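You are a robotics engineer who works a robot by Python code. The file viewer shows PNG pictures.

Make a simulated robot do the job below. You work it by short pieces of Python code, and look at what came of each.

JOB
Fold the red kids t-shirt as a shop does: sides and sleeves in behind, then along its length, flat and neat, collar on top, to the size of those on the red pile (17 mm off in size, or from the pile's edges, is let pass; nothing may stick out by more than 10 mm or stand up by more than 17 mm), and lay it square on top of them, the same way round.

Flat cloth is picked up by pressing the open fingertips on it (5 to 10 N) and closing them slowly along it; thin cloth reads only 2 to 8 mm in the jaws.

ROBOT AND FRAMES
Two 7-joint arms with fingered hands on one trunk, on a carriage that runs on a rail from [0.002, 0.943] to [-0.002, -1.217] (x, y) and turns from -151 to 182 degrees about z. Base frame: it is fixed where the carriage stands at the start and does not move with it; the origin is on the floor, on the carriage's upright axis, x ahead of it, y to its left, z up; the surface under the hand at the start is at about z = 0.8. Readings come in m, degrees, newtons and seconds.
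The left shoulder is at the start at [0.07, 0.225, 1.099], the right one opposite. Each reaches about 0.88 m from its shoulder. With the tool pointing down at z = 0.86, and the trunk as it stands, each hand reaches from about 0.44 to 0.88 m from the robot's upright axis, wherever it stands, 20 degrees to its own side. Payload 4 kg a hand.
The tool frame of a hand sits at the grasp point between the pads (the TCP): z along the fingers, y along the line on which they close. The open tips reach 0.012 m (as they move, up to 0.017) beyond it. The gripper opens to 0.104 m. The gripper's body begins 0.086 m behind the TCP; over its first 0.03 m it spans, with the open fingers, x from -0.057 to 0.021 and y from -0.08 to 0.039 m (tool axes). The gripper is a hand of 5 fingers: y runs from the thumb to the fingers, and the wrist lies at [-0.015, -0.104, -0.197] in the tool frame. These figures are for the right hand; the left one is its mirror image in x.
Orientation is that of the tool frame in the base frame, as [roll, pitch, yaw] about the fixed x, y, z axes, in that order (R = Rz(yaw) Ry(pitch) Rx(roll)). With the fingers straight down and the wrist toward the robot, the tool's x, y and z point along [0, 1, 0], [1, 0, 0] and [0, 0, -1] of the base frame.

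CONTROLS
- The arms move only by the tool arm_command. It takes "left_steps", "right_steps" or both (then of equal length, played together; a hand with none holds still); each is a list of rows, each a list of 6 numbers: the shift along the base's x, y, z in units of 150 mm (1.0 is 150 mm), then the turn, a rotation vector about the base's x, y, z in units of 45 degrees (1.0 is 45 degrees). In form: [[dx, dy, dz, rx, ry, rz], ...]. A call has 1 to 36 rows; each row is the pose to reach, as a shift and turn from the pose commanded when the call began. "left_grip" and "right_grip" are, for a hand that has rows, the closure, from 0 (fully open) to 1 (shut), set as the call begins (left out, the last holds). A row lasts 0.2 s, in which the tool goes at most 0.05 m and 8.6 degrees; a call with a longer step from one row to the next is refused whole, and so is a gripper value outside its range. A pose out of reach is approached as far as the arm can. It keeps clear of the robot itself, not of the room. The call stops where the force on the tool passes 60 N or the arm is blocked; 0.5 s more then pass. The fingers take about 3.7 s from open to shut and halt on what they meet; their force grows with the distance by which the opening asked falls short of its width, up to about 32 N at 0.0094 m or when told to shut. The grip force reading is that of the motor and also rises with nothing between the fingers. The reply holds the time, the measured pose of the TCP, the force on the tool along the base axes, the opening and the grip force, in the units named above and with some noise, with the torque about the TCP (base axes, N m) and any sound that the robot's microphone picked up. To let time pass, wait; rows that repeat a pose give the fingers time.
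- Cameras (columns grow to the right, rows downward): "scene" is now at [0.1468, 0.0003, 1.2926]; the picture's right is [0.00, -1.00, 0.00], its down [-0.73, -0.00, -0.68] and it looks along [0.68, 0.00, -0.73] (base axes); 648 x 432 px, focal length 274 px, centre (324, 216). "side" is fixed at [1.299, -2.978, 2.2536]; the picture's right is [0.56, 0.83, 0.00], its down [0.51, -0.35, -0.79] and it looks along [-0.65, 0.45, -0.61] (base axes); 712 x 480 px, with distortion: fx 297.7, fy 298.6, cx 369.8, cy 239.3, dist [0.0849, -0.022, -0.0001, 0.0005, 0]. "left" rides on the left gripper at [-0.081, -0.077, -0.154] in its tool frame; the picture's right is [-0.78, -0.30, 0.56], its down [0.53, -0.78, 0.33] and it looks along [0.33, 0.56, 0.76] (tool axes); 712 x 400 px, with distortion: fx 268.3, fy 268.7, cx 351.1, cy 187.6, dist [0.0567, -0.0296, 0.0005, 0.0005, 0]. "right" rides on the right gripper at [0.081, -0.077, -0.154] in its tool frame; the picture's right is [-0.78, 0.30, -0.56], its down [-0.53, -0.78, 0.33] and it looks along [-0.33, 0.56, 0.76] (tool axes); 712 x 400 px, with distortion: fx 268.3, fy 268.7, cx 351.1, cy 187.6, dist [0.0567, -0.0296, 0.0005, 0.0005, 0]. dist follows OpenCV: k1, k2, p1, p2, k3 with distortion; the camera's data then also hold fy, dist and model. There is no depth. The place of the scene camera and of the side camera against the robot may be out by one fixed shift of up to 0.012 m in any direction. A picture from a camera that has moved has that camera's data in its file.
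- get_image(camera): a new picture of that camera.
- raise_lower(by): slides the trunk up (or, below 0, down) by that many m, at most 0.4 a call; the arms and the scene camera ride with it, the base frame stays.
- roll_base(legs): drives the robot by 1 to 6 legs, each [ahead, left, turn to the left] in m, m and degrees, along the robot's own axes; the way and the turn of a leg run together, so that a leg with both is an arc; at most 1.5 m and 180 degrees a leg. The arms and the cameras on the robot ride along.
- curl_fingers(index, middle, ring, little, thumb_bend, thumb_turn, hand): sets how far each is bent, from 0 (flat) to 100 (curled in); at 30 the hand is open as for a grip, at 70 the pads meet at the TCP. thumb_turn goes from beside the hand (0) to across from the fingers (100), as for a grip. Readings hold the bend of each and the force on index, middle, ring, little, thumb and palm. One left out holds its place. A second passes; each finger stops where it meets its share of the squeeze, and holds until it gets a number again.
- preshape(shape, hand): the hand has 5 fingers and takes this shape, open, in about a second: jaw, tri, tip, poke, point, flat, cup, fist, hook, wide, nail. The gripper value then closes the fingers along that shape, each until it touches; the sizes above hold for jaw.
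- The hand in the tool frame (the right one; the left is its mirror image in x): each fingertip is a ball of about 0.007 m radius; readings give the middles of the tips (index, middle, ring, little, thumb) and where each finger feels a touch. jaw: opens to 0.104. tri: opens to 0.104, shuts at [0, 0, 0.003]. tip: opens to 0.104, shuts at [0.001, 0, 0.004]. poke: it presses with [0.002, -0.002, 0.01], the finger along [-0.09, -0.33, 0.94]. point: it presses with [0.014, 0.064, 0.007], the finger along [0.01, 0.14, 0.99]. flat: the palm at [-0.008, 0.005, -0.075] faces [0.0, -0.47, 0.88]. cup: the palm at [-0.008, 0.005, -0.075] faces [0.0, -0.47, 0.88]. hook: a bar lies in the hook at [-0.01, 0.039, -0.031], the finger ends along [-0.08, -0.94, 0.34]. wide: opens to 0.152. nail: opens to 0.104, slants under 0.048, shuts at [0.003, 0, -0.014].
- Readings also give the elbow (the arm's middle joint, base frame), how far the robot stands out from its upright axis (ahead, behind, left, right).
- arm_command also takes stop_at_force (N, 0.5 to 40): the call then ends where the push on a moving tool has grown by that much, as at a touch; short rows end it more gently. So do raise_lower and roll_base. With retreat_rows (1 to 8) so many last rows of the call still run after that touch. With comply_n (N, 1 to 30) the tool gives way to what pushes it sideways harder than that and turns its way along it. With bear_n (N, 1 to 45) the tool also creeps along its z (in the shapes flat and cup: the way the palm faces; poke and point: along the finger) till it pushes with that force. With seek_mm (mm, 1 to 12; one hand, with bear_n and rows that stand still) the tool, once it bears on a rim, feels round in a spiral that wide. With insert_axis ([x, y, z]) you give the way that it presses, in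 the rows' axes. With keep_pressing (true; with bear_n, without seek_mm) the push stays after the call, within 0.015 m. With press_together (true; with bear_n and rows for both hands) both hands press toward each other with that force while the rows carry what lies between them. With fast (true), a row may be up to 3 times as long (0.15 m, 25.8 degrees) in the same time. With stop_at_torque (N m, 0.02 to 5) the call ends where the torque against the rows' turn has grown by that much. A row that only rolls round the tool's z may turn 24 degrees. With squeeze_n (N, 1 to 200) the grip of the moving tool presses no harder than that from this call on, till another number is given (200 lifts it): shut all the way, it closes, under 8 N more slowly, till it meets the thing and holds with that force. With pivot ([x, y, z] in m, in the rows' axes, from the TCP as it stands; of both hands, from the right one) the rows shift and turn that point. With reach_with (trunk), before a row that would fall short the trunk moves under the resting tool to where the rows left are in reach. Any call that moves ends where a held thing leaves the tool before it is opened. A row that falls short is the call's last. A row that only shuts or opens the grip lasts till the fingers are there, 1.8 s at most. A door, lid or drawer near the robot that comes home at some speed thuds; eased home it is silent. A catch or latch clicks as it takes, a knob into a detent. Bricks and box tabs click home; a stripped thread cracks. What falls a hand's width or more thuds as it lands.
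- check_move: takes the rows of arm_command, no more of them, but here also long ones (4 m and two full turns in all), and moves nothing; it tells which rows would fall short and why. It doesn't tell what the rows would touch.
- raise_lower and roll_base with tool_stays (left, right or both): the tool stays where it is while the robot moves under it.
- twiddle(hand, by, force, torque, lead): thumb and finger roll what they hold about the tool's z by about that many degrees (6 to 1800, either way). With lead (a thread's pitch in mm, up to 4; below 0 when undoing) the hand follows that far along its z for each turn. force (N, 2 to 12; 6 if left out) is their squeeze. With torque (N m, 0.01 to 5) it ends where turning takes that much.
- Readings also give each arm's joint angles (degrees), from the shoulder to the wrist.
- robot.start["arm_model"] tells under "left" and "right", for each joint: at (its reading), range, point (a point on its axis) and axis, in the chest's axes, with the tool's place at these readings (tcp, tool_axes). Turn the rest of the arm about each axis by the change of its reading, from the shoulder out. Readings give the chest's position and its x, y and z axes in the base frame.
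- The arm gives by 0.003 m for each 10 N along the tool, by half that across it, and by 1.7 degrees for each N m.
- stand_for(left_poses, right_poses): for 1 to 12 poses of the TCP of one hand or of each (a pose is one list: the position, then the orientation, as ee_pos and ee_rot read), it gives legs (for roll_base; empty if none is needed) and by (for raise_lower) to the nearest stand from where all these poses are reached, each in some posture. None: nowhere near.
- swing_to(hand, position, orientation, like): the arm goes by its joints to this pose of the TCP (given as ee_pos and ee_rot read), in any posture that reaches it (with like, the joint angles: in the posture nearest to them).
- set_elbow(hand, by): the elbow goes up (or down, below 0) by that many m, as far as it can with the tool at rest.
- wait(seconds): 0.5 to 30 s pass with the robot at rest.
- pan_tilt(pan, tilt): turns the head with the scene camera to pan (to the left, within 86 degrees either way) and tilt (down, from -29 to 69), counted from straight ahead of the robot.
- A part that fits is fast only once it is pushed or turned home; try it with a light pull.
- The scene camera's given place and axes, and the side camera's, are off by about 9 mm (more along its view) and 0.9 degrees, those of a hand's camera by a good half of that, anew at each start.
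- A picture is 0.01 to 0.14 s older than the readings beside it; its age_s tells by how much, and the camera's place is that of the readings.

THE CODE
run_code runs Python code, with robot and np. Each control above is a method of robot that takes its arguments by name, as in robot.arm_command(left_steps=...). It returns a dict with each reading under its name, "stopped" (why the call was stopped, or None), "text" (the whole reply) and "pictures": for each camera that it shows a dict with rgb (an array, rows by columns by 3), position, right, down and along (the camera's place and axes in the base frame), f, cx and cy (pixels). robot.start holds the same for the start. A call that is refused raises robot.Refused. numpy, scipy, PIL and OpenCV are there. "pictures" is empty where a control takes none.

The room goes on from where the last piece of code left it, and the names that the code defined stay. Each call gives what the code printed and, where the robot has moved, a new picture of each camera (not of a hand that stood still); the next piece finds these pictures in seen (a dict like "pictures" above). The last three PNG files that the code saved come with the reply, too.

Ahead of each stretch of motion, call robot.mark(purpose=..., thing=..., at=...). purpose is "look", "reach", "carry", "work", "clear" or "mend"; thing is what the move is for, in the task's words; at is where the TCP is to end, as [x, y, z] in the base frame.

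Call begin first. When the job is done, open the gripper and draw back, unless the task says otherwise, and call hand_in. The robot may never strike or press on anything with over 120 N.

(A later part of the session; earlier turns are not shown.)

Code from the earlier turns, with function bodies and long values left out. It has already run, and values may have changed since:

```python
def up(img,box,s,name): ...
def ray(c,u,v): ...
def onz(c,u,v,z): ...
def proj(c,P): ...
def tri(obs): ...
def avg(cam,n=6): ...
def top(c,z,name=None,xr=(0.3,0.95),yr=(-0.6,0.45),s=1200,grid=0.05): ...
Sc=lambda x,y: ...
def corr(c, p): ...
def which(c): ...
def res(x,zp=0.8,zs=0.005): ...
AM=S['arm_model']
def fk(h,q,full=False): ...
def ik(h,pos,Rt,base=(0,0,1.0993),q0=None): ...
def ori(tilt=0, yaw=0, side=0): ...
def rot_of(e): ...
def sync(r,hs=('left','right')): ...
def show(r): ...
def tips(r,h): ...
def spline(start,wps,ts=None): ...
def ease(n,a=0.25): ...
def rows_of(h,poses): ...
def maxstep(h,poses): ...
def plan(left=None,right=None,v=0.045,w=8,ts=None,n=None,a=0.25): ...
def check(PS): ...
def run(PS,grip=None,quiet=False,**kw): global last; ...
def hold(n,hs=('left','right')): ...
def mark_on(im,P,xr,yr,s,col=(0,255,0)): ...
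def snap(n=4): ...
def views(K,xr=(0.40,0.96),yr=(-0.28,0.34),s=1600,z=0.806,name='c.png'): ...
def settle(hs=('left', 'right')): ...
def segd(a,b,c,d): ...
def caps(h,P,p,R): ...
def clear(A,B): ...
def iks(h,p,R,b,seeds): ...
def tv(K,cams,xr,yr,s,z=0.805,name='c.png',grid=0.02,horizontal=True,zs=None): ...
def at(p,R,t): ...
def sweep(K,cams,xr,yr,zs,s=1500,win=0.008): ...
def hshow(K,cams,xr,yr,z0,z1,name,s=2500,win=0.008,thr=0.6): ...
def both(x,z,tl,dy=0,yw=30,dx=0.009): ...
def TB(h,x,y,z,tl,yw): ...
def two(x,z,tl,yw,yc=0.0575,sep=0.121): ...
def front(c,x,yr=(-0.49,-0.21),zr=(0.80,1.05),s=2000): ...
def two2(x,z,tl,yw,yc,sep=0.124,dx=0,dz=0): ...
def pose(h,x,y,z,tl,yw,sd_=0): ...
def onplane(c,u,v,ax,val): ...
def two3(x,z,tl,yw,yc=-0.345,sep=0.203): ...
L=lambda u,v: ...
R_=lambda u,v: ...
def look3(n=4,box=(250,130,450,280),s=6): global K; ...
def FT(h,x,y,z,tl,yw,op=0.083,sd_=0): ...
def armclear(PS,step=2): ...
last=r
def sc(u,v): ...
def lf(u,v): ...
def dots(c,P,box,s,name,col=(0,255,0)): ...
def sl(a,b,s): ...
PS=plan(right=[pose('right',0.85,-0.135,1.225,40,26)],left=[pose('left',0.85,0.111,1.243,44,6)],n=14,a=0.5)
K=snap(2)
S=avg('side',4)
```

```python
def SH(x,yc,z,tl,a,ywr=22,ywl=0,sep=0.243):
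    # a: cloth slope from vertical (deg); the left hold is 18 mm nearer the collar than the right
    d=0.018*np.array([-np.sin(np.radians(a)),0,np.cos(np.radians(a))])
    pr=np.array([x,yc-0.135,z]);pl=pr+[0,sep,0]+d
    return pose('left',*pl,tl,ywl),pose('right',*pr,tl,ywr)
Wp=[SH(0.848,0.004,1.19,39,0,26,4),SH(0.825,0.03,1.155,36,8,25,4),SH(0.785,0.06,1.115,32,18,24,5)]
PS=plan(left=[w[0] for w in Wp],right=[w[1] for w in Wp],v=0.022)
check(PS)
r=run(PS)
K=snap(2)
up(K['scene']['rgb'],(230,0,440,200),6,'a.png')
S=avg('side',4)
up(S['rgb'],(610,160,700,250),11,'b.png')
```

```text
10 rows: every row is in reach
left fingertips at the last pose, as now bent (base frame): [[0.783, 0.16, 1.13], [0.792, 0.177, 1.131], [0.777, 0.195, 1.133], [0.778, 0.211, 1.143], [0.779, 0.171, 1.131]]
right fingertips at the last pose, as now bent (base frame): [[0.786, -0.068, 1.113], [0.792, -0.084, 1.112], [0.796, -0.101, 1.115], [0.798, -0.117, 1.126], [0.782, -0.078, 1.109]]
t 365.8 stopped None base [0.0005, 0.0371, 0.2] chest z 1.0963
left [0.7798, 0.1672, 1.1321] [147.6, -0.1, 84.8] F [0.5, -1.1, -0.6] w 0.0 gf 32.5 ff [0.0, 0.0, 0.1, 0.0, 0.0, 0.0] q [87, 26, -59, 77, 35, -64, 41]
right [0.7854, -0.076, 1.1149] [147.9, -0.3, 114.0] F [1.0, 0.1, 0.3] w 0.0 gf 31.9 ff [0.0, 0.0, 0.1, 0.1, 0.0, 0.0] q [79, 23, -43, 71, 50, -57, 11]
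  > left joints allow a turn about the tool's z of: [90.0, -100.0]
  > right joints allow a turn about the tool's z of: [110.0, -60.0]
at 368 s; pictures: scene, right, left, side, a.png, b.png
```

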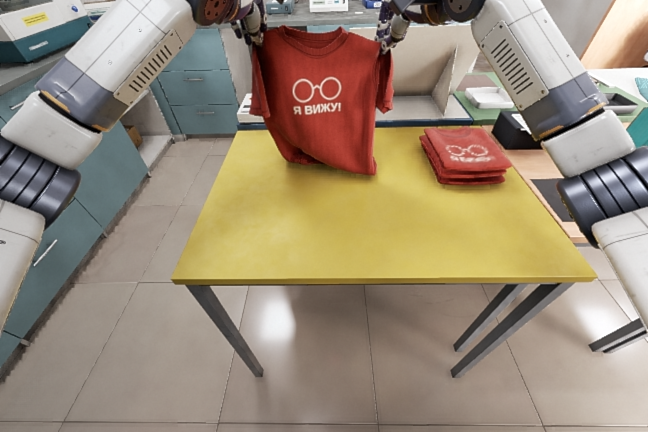

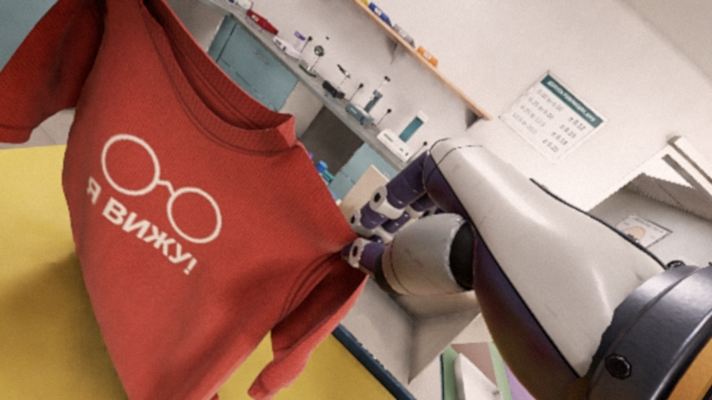

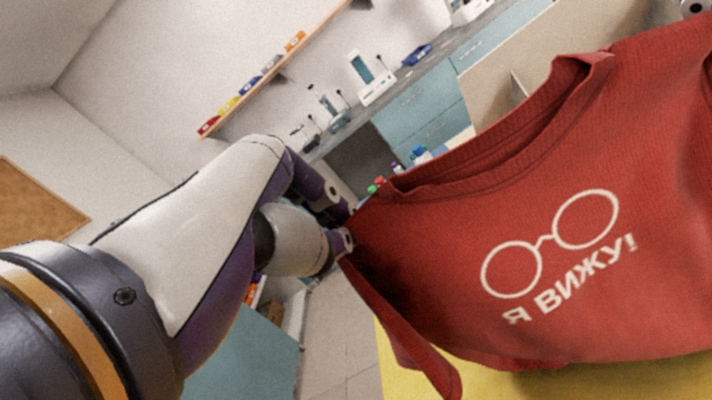

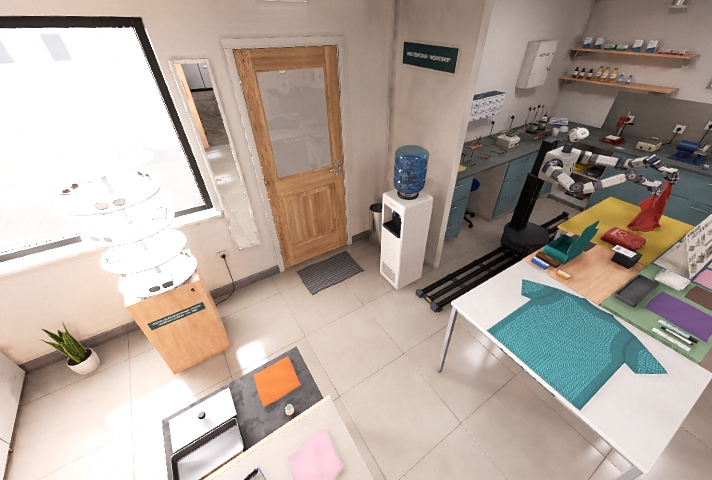

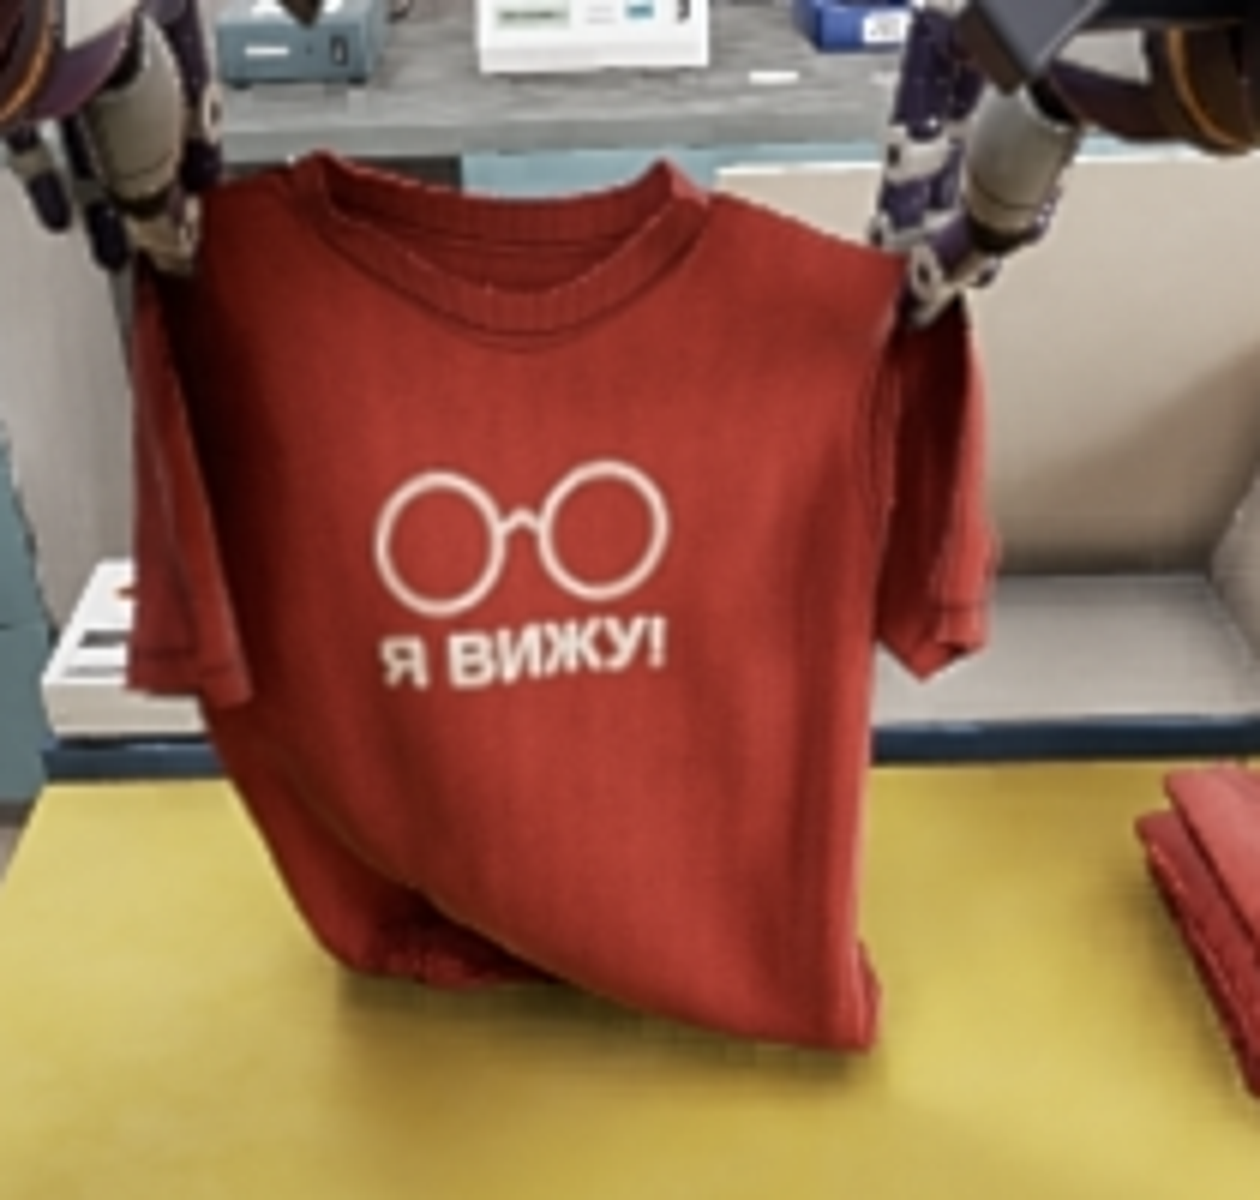

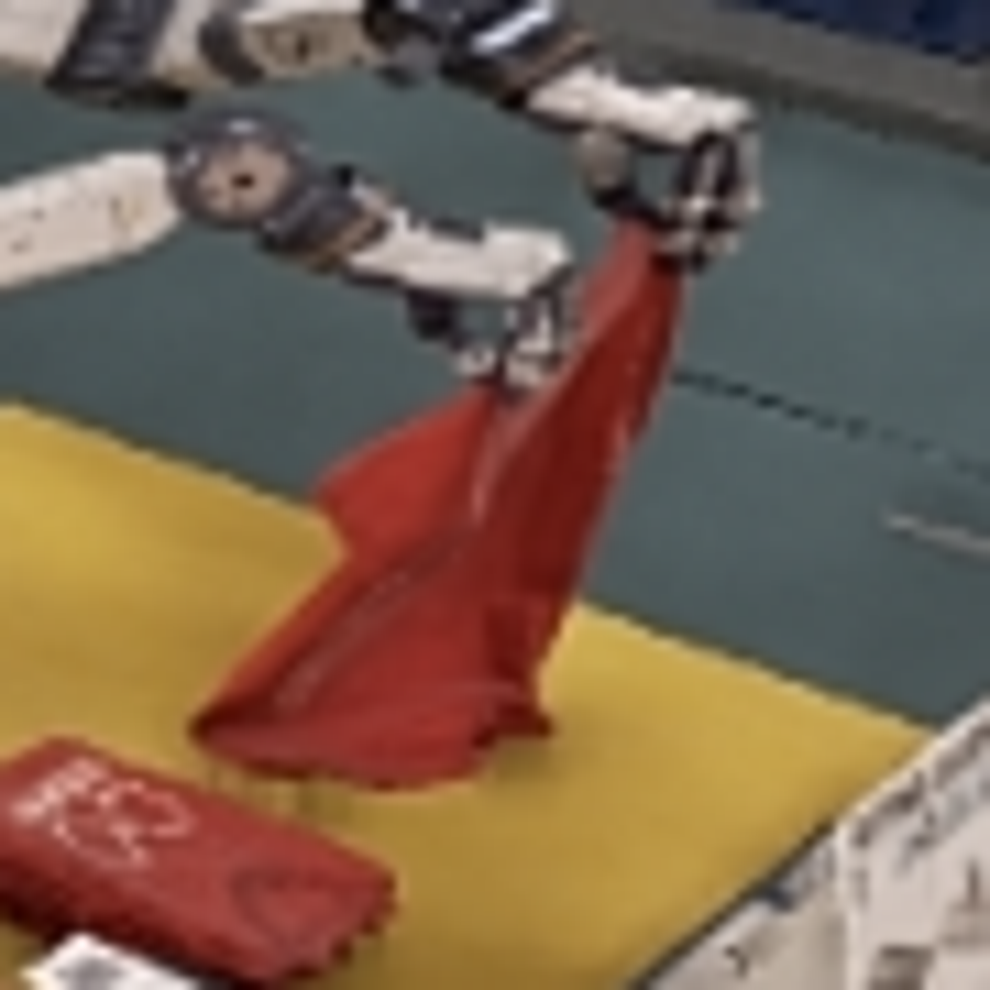

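```python
Wp=[SH(0.74,0.055,1.135,31,20,22,5),SH(0.69,0.048,1.125,30,26,21,5),SH(0.645,0.044,1.09,28,34,20,5)]
PS=plan(left=[w[0] for w in Wp],right=[w[1] for w in Wp],v=0.028)
check(PS)
r=run(PS)
K=snap(2)
up(K['scene']['rgb'],(210,20,440,220),5,'a.png')
S=avg('side',4)
up(S['rgb'],(600,160,690,250),11,'b.png')
```

```text
8 rows: every row is in reach
left fingertips at the last pose, as now bent (base frame): [[0.639, 0.144, 1.103], [0.647, 0.16, 1.102], [0.632, 0.179, 1.106], [0.634, 0.194, 1.116], [0.635, 0.156, 1.104]]
right fingertips at the last pose, as now bent (base frame): [[0.646, -0.084, 1.087], [0.651, -0.101, 1.087], [0.654, -0.118, 1.09], [0.656, -0.133, 1.101], [0.642, -0.094, 1.084]]
t 369.9 stopped None base [0.0005, 0.0371, 0.2] chest z 1.096
left [0.6344, 0.1511, 1.1047] [151.7, 0.0, 84.9] F [0.5, -1.0, -0.4] w 0.0 gf 31.7 ff [0.1, 0.0, 0.1, 0.0, 0.0, 0.1] q [84, 36, -58, 110, 37, -85, 55]
right [0.6452, -0.0919, 1.0902] [151.8, -0.3, 110.1] F [1.0, 0.4, 0.5] w 0.0 gf 31.3 ff [0.1, 0.0, 0.1, 0.0, 0.0, 0.1] q [70, 37, -42, 107, 45, -74, 33]
  > left joints allow a turn about the tool's z of: [210.0, -120.0]
  > right joints allow a turn about the tool's z of: [140.0, -190.0]
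at 372 s; pictures: scene, right, left, side, a.png, b.png
```

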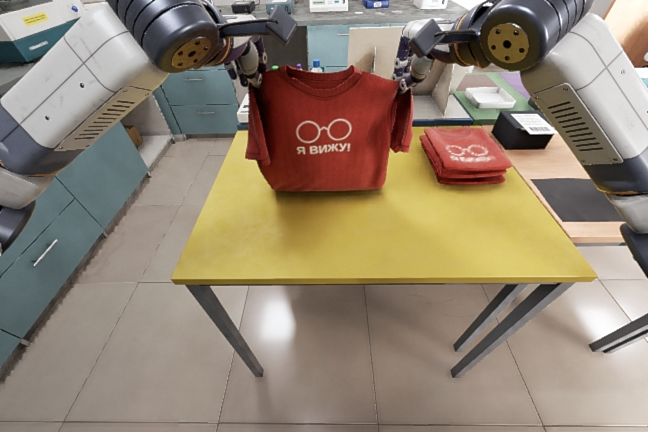

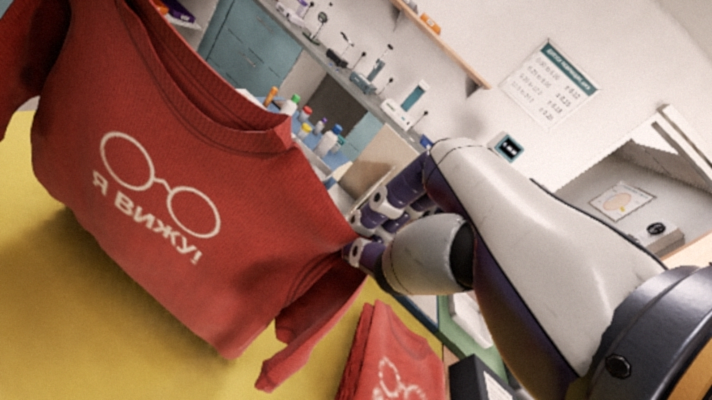

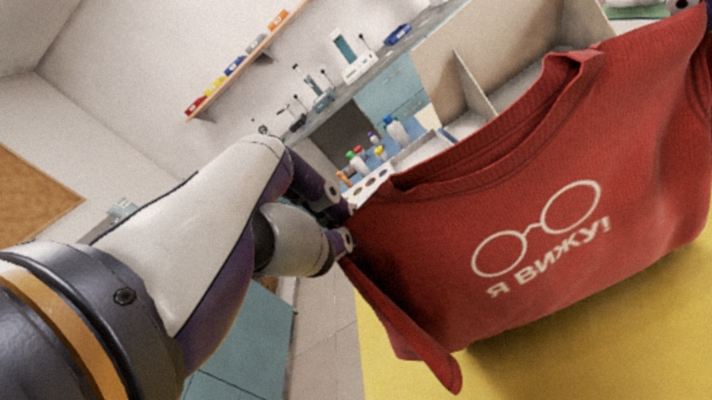

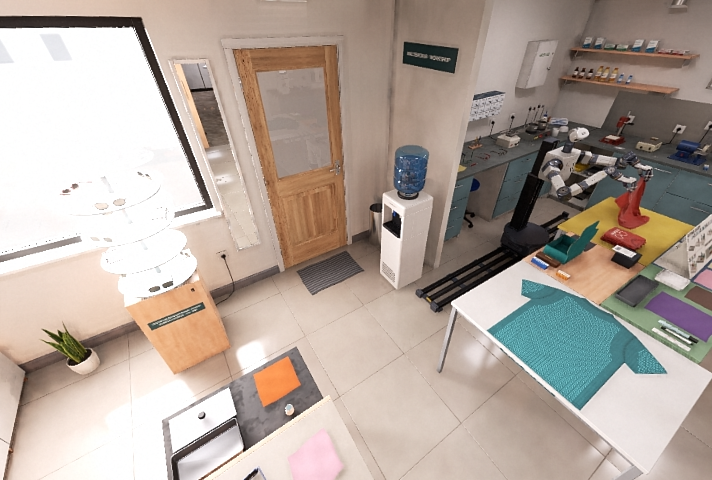

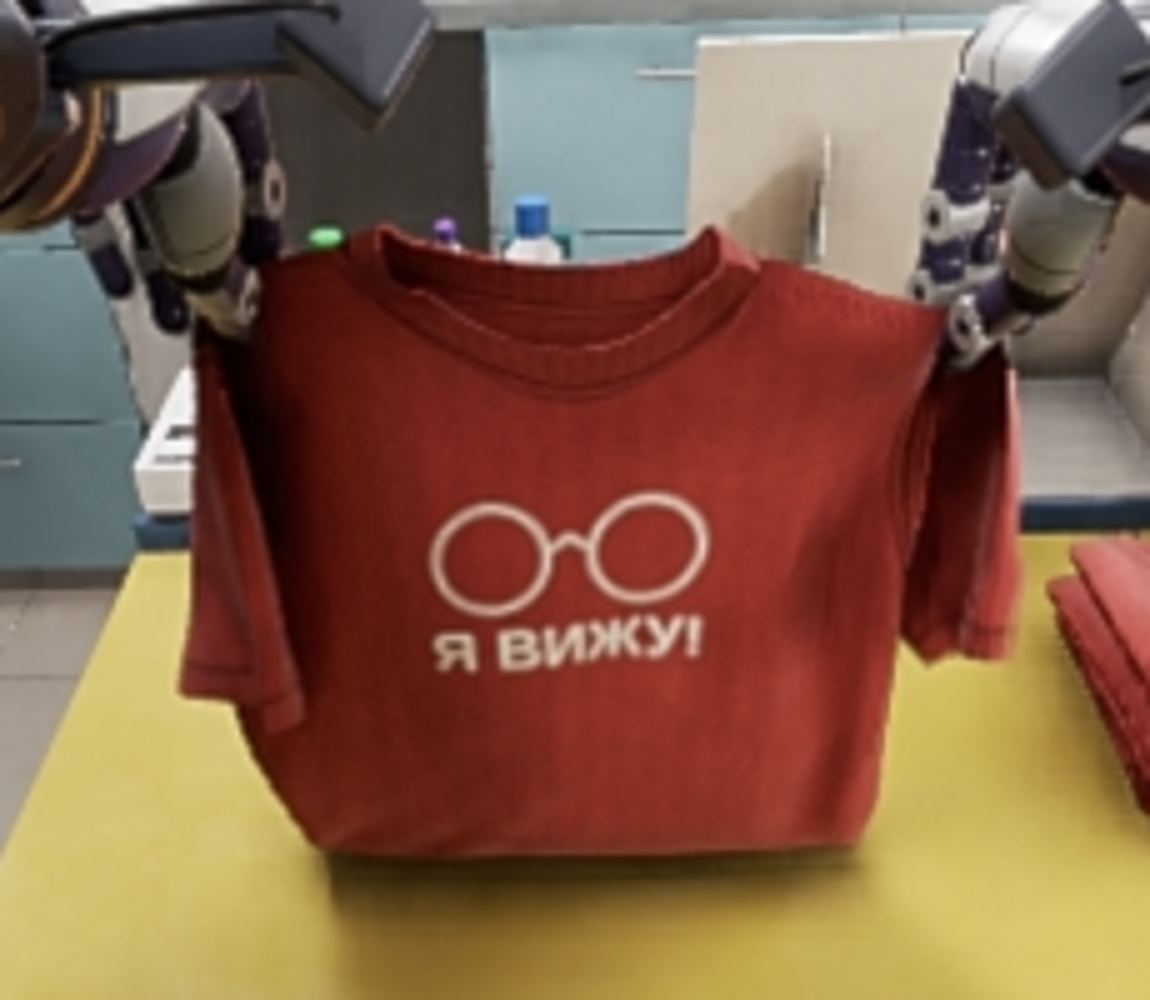

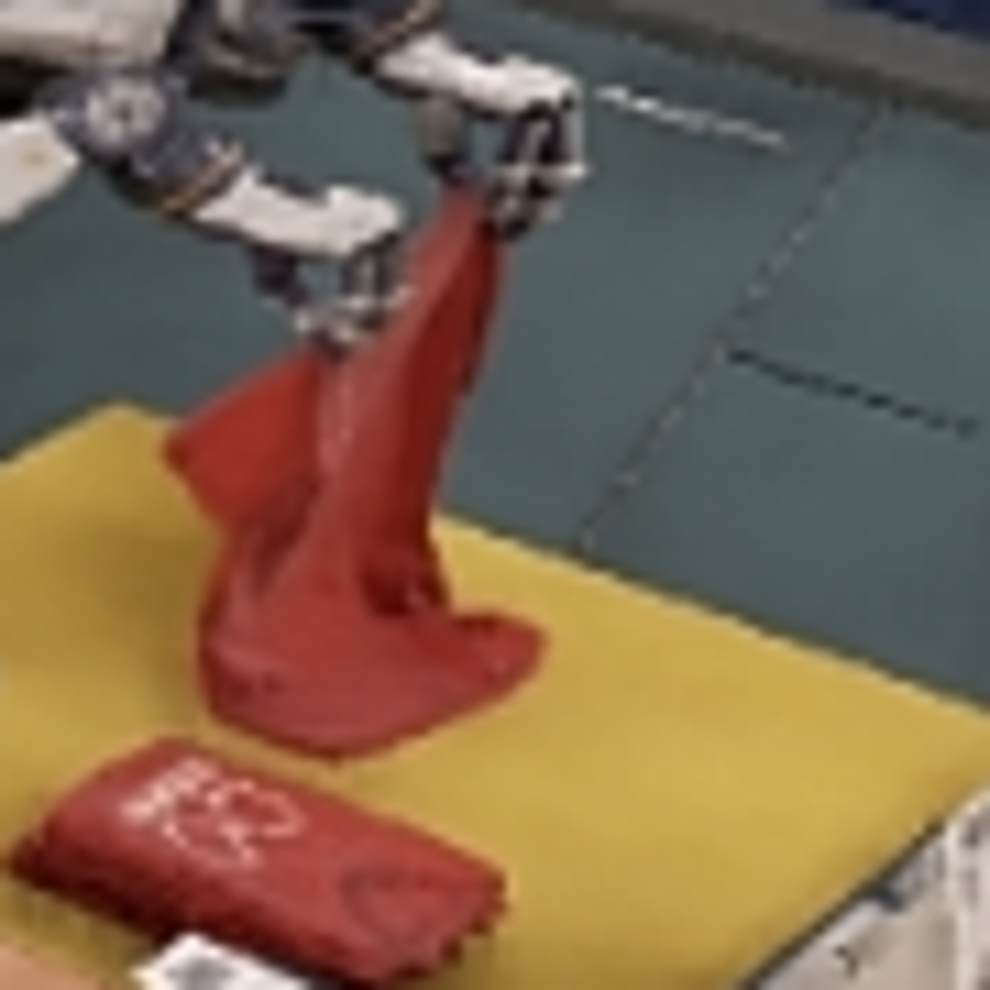

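```python
S=avg('side',8)
# side camera against the pile's known corners
def sp(u,v,z): return onz(S,600+u/11-.45,160+v/11-.45,z)
print('hem R',sp(335,758,0.805),'hem L',sp(545,640,0.81),'bend R',sp(205,705,0.81))
print('pile near-left top',sp(165,738,0.852),'pile far-left',sp(505,875,0.852))
print('bend (scene)',onz(K['scene'],210+600/5,20+852/5,0.82))
for (x,z,tl,yw) in [(0.905,1.22,52,20),(0.905,1.19,50,22),(0.88,1.155,45,24),(0.84,1.115,38,24)]:
    for h,y in (('right',-0.135),('left',0.11)):
        q,e,P=ik(h,(x,y,z),pose(h,x,y,z,tl,yw if h=='right' else 5)[1],(0.037,0,1.096),last[h+'_joint angles'])
        print(h,x,z,tl,yw,round(e,1),q.round())
```

```text
hem R [ 0.80987973 -0.1542315   0.805     ] hem L [0.82634627 0.1207276  0.81      ] bend R [ 0.73119712 -0.16381867  0.81      ]
pile near-left top [ 0.75173707 -0.31066584  0.852     ] pile far-left [ 0.94499867 -0.30531254  0.852     ]
bend (scene) [0.68205079 0.02965713 0.82      ]
right 0.905 1.22 52 20 0.0 [ 95.   8. -28.  22.  66. -30. -32.]
left 0.905 1.22 52 20 0.0 [ 99.   2. -64.  29.  25. -29.  42.]
right 0.905 1.19 50 22 0.0 [ 93.   9. -26.  23.  68. -32. -36.]
left 0.905 1.19 50 22 0.0 [ 96.   3. -65.  32.  24. -30.  44.]
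right 0.88 1.155 45 24 0.0 [ 85.  15. -33.  39.  64. -39. -23.]
left 0.88 1.155 45 24 0.0 [ 92.   9. -64.  46.  24. -40.  45.]
right 0.84 1.115 38 24 0.0 [ 80.  22. -38.  56.  58. -46.  -7.]
left 0.84 1.115 38 24 0.0 [ 88.  15. -63.  60.  26. -52.  46.]
at 372 s; pictures: none, as the robot has not moved
```

```python
Wp=[SH(0.68,0.04,1.16,36,15,20,5),SH(0.75,0.025,1.215,44,0,20,5),SH(0.84,0.008,1.225,50,0,20,5),SH(0.90,0.0,1.215,54,0,20,5)]
PS=plan(left=[w[0] for w in Wp],right=[w[1] for w in Wp],n=17,a=0.45)
print(maxstep('left',PS['left']));check(PS)
r=run(PS)
K=snap(2)
up(K['scene']['rgb'],(230,0,440,200),6,'a.png')
S=avg('side',4)
up(S['rgb'],(610,160,700,250),11,'b.png')
```

```text
(np.float64(0.03144914317628419), np.float64(2.5835750974905523))
17 rows: every row is in reach
left fingertips at the last pose, as now bent (base frame): [[0.904, 0.1, 1.233], [0.913, 0.116, 1.236], [0.898, 0.135, 1.232], [0.895, 0.151, 1.241], [0.901, 0.112, 1.232]]
right fingertips at the last pose, as now bent (base frame): [[0.902, -0.127, 1.215], [0.907, -0.145, 1.213], [0.909, -0.162, 1.215], [0.907, -0.179, 1.224], [0.899, -0.137, 1.208]]
t 375.5 stopped None base [0.0005, 0.0371, 0.2] chest z 1.0966
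left [0.8992, 0.107, 1.2329] [125.9, -0.4, 84.8] F [0.2, -0.7, -0.5] w 0.0 gf 31.8 ff [0.2, 0.0, 0.0, 0.0, 0.0, 0.0] q [97, 3, -59, 32, 19, -30, 43]
right [0.9001, -0.1365, 1.2147] [126.2, 0.1, 109.8] F [0.5, 0.2, 0.1] w 0.0 gf 31.6 ff [0.1, 0.1, 0.0, 0.1, 0.1, 0.1] q [91, 13, -35, 32, 67, -28, -24]
  > left joints allow a turn about the tool's z of: [10.0, -30.0]
  > right joints allow a turn about the tool's z of: [0.0, 0.0]
at 378 s; pictures: scene, right, left, side, a.png, b.png
```

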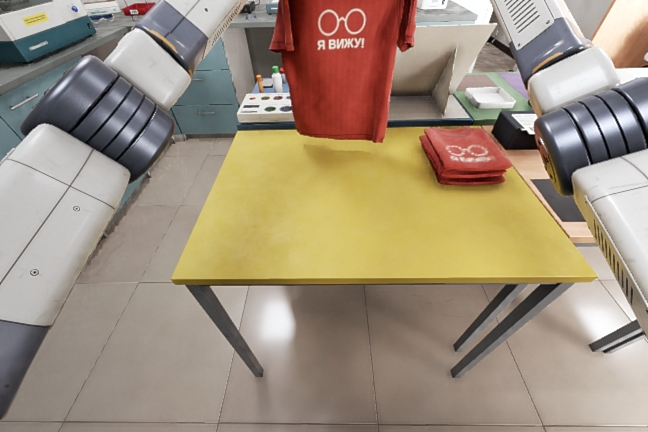

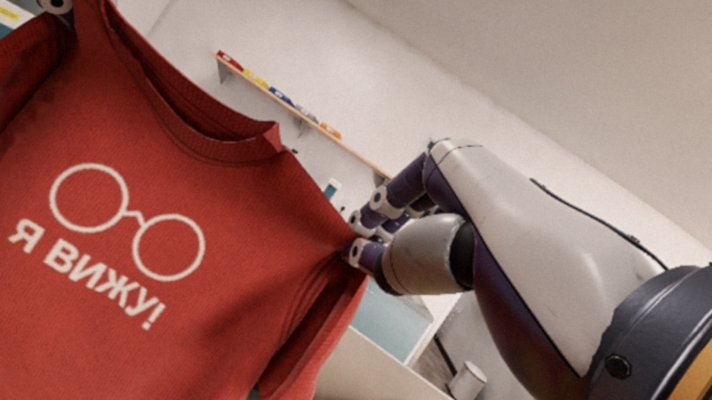

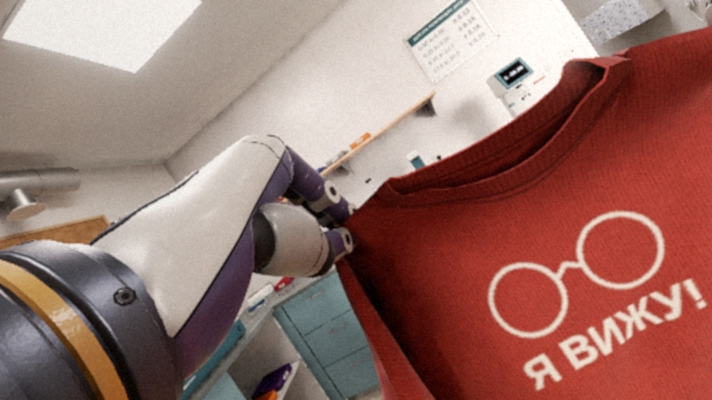

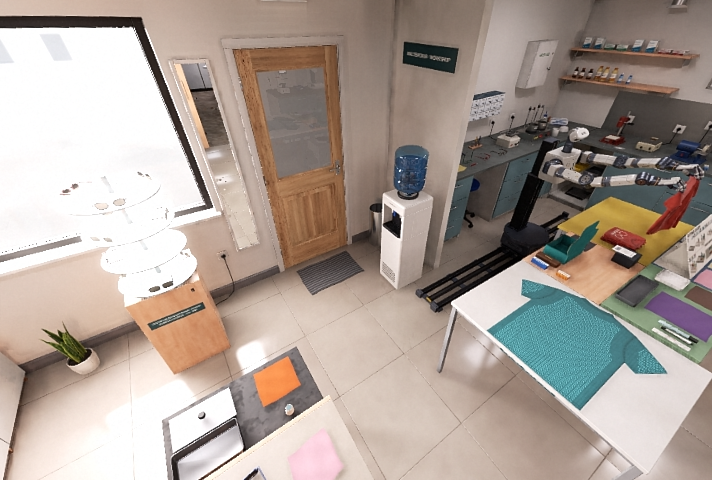

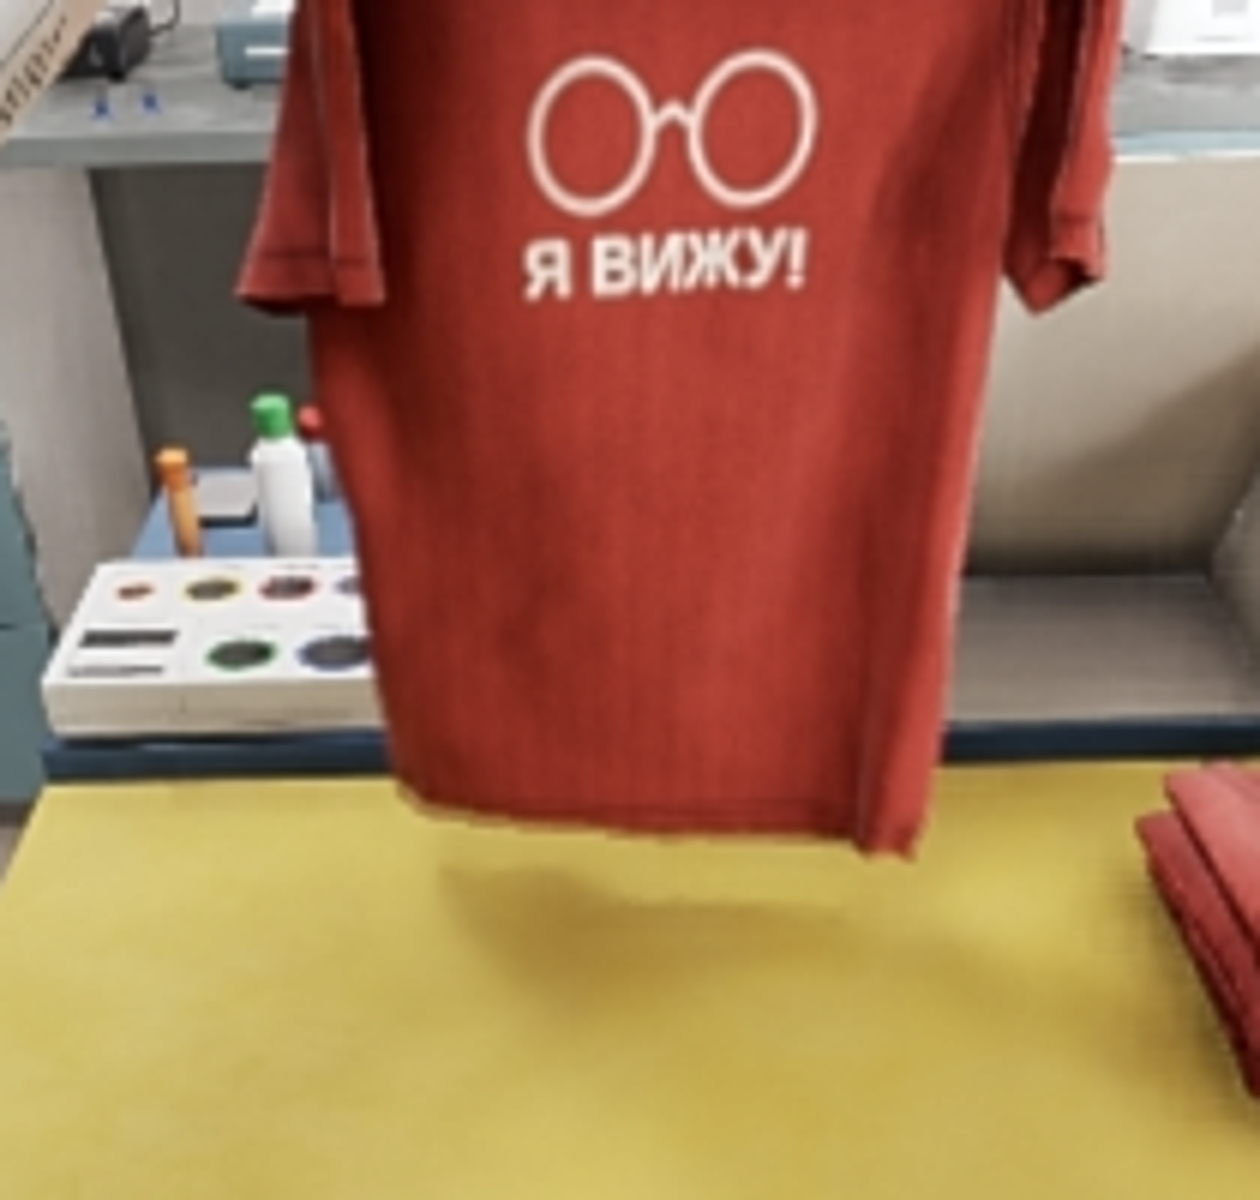

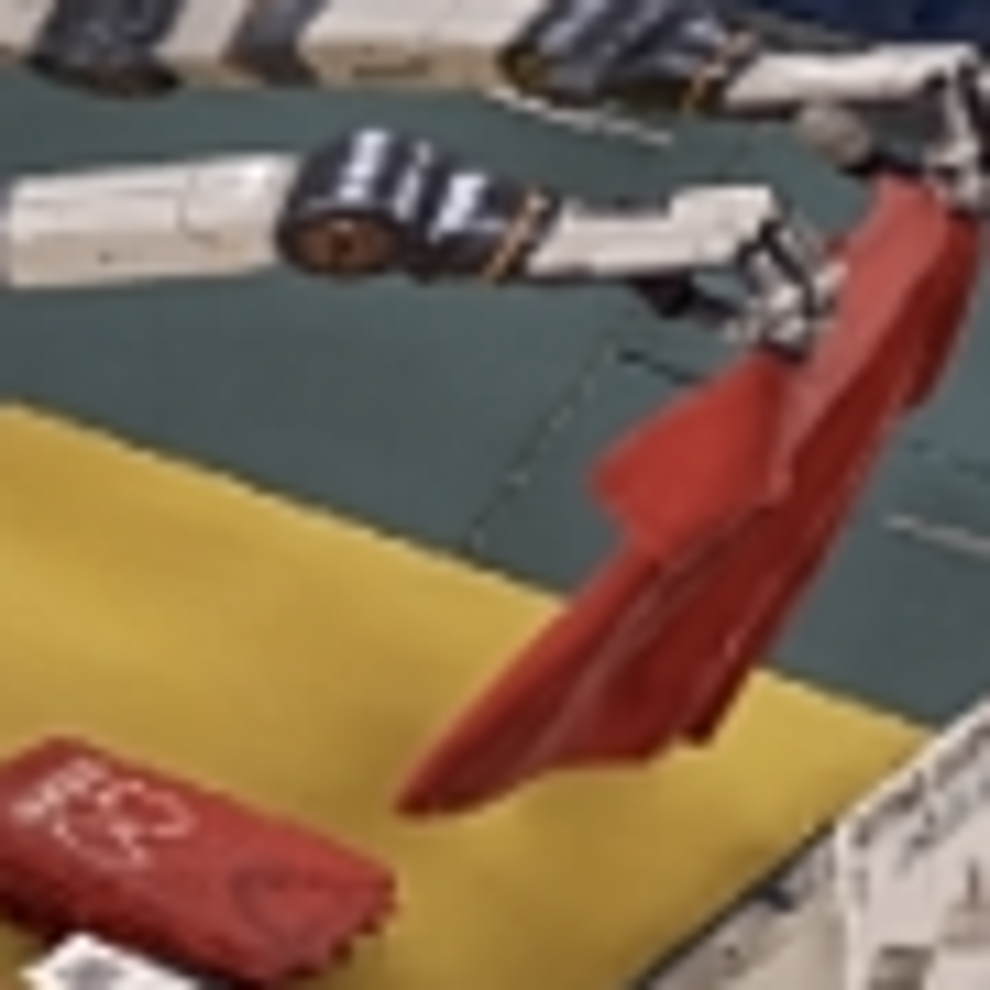

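```python
Wp=[SH(0.897,0.004,1.187,51,0,22,5),SH(0.875,0.03,1.157,45,8,23,5),SH(0.835,0.056,1.122,38,16,23,5),SH(0.785,0.054,1.124,33,20,22,5),SH(0.742,0.047,1.115,30,26,21,5),SH(0.712,0.044,1.085,27,32,20,5)]
PS=plan(left=[w[0] for w in Wp],right=[w[1] for w in Wp],v=0.026)
check(PS)
r=run(PS)
K=snap(2)
up(K['scene']['rgb'],(210,20,440,220),5,'a.png')
S=avg('side',6)
up(S['rgb'],(600,160,690,250),11,'b.png')
```

```text
16 rows: every row is in reach
left fingertips at the last pose, as now bent (base frame): [[0.706, 0.144, 1.098], [0.715, 0.16, 1.098], [0.7, 0.179, 1.101], [0.702, 0.194, 1.112], [0.702, 0.156, 1.099]]
right fingertips at the last pose, as now bent (base frame): [[0.713, -0.084, 1.082], [0.718, -0.101, 1.082], [0.721, -0.118, 1.085], [0.723, -0.133, 1.096], [0.708, -0.094, 1.08]]
t 382.0 stopped None base [0.0005, 0.0371, 0.2] chest z 1.0961
left [0.7022, 0.1513, 1.1002] [152.6, 0.1, 85.1] F [0.2, -1.1, -0.3] w 0.0 gf 31.9 ff [0.0, 0.0, 0.0, 0.0, 0.1, 0.0] q [84, 31, -59, 95, 36, -76, 49]
right [0.712, -0.0919, 1.0847] [152.9, -0.1, 110.1] F [0.7, 0.2, 0.4] w 0.0 gf 32.0 ff [0.1, 0.1, 0.0, 0.1, 0.1, 0.1] q [74, 32, -45, 92, 46, -68, 26]
  > left joints allow a turn about the tool's z of: [130.0, -140.0]
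  > right joints allow a turn about the tool's z of: [150.0, -110.0]
at 383 s; pictures: scene, right, left, side, a.png, b.png
```

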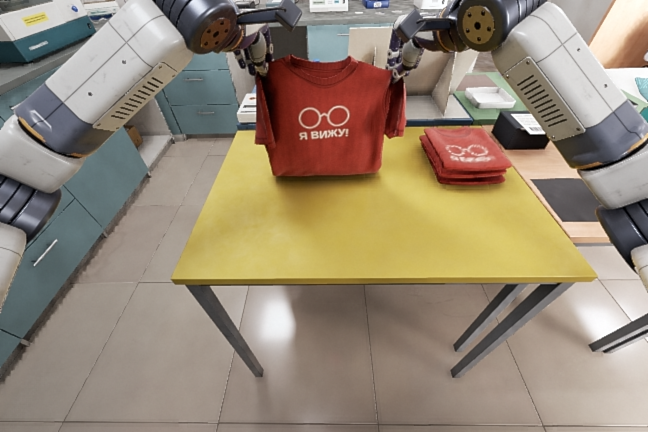

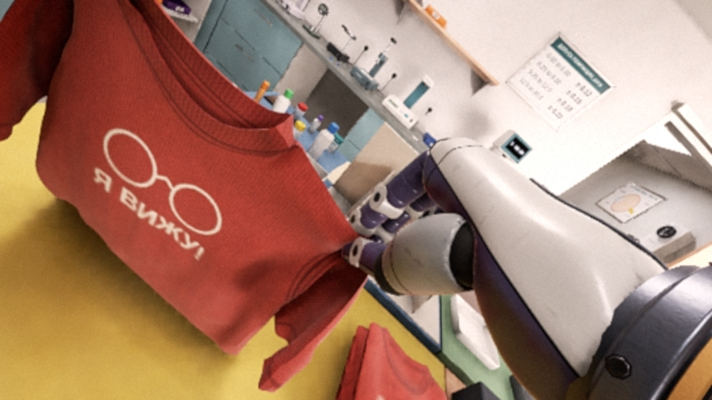

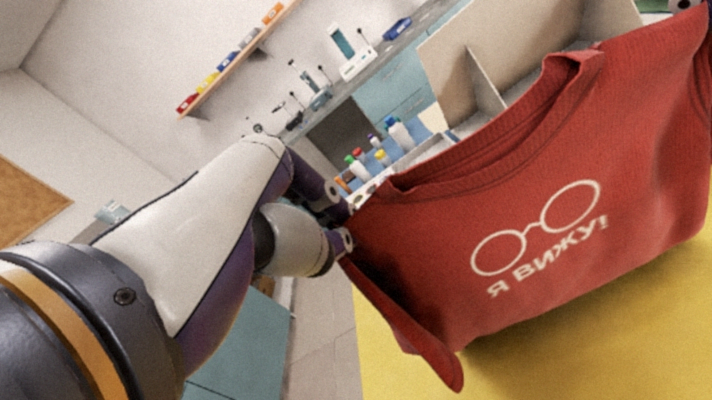

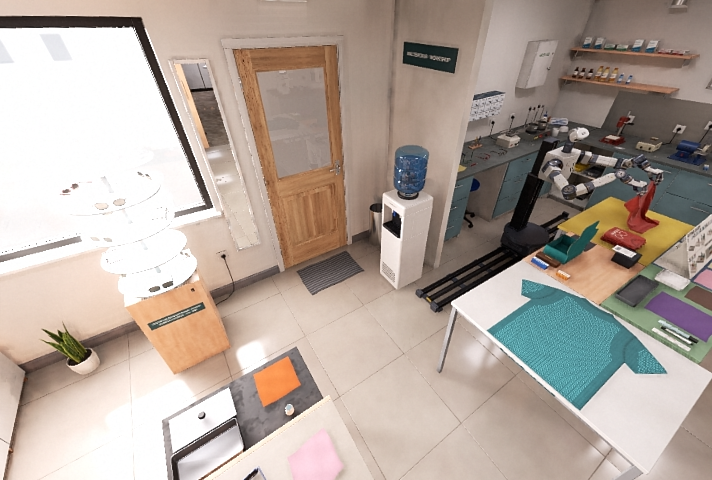

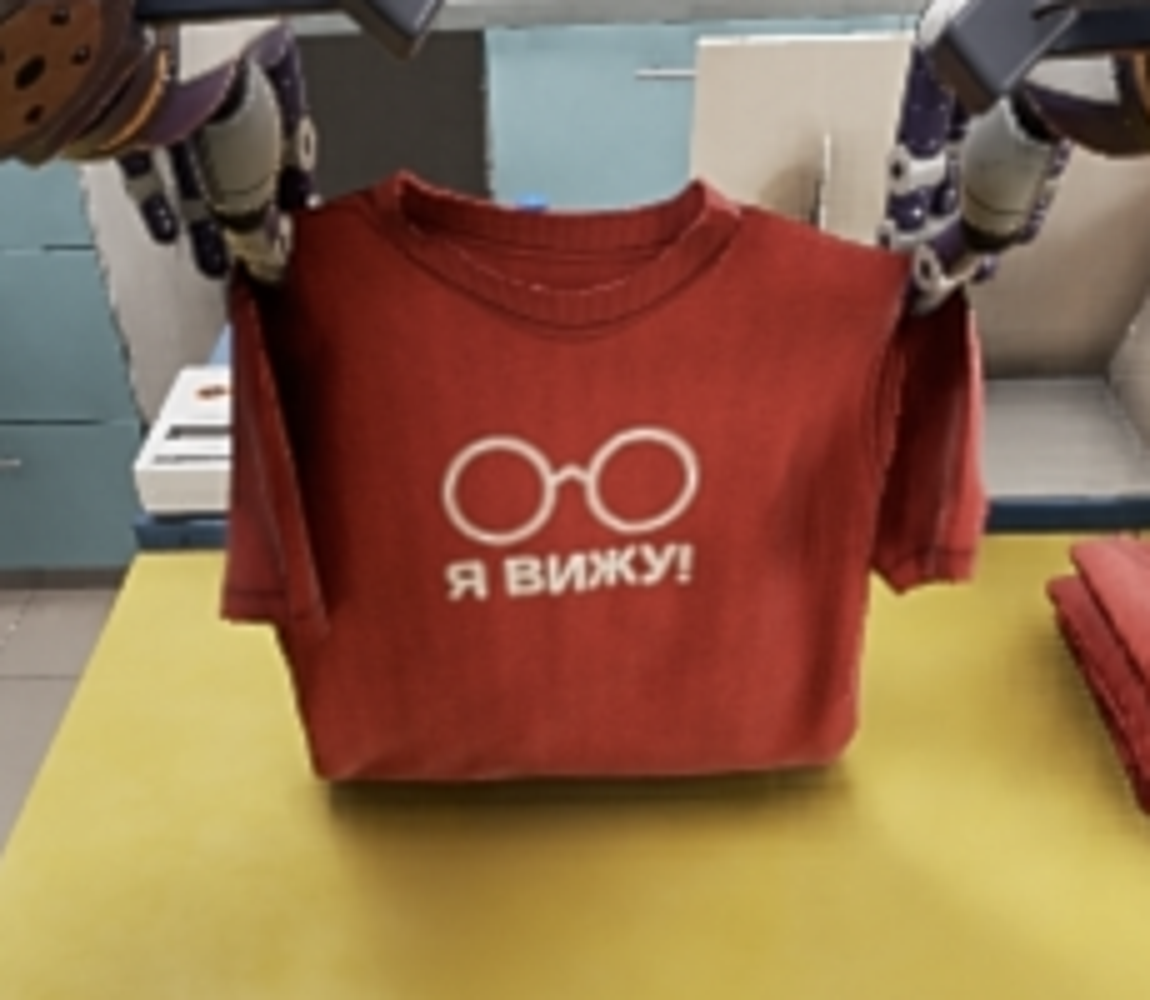

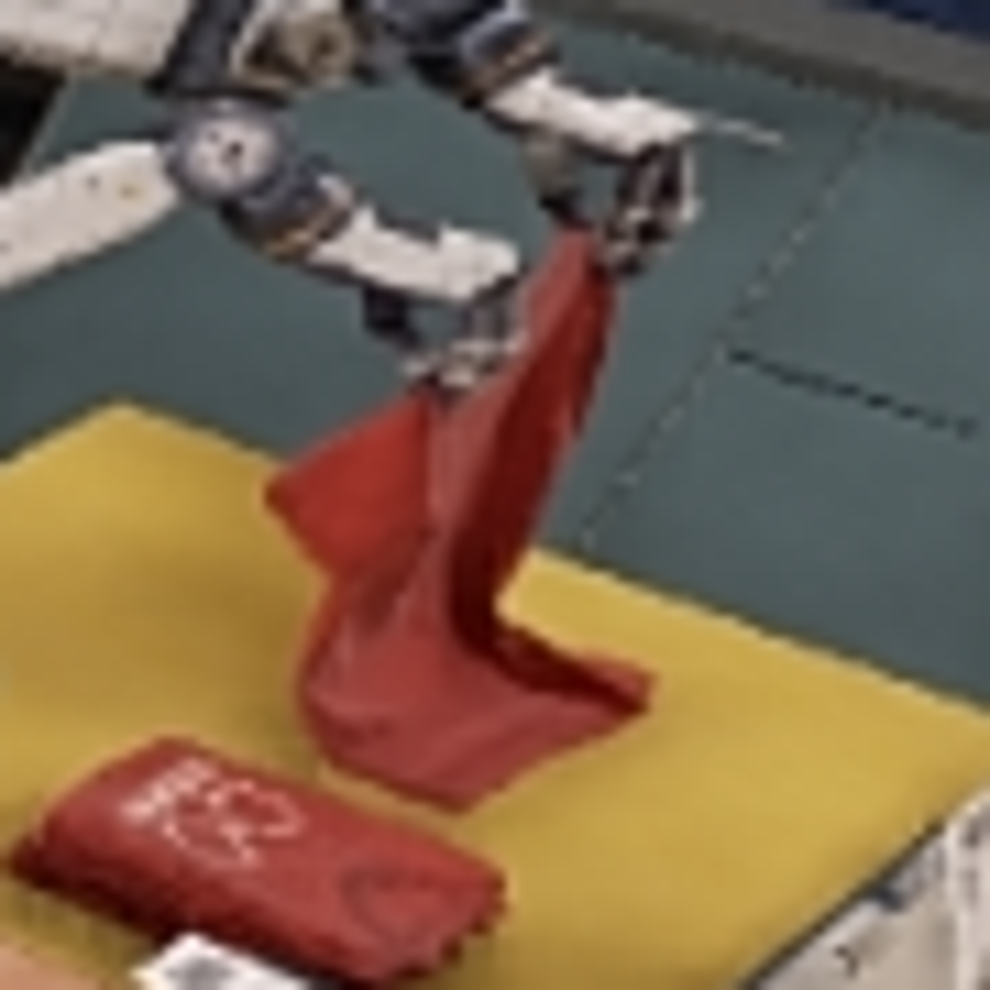

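```python
print('hem R',sp(470,808,0.805)-[0.03,-0.05,0],'hem L',sp(645,705,0.805)-[0.03,-0.05,0])
def SH2(x,yc,z,tl,a,dzr=0,ywr=20,ywl=5):
    L,R_=SH(x,yc,z,tl,a,ywr,ywl)
    return (np.array(L[0])+[0,-0.002 if dzr else 0,0],L[1]),(np.array(R_[0])+[dzr*0.7,0,dzr],R_[1])
Wp=[SH2(0.655,0.052,1.03,22,36),SH2(0.595,0.06,0.975,17,42,0.018)]
PS=plan(left=[w[0] for w in Wp],right=[w[1] for w in Wp],v=0.03)
check(PS)
r=run(PS)
K=snap(2)
up(K['scene']['rgb'],(190,80,460,260),5,'a.png')
S=avg('side',6)
up(S['rgb'],(590,170,680,250),11,'b.png')
```

```text
hem R [ 0.85708776 -0.09774498  0.805     ] hem L [0.86939733 0.14047149 0.805     ]
7 rows: every row is in reach
left fingertips at the last pose, as now bent (base frame): [[0.586, 0.158, 0.986], [0.595, 0.174, 0.983], [0.581, 0.193, 0.99], [0.584, 0.208, 1.0], [0.583, 0.17, 0.987]]
right fingertips at the last pose, as now bent (base frame): [[0.609, -0.068, 0.99], [0.614, -0.085, 0.988], [0.617, -0.102, 0.993], [0.621, -0.117, 1.005], [0.603, -0.077, 0.988]]
t 384.5 stopped None base [0.0005, 0.0371, 0.2] chest z 1.0963
left [0.5822, 0.1649, 0.9882] [162.9, 0.2, 84.7] F [0.4, -0.9, -0.1] w 0.0 gf 31.7 ff [0.0, 0.1, 0.0, 0.0, 0.0, 0.0] q [73, 42, -60, 120, 38, -87, 60]
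right [0.6075, -0.0762, 0.9923] [162.8, -0.3, 109.9] F [0.6, -0.2, 0.3] w 0.0 gf 32.3 ff [0.1, 0.0, 0.1, 0.0, 0.0, 0.0] q [64, 38, -47, 113, 44, -79, 38]
  > left joints allow a turn about the tool's z of: [220.0, -110.0]
  > right joints allow a turn about the tool's z of: [130.0, -200.0]
at 386 s; pictures: scene, right, left, side, a.png, b.png
```

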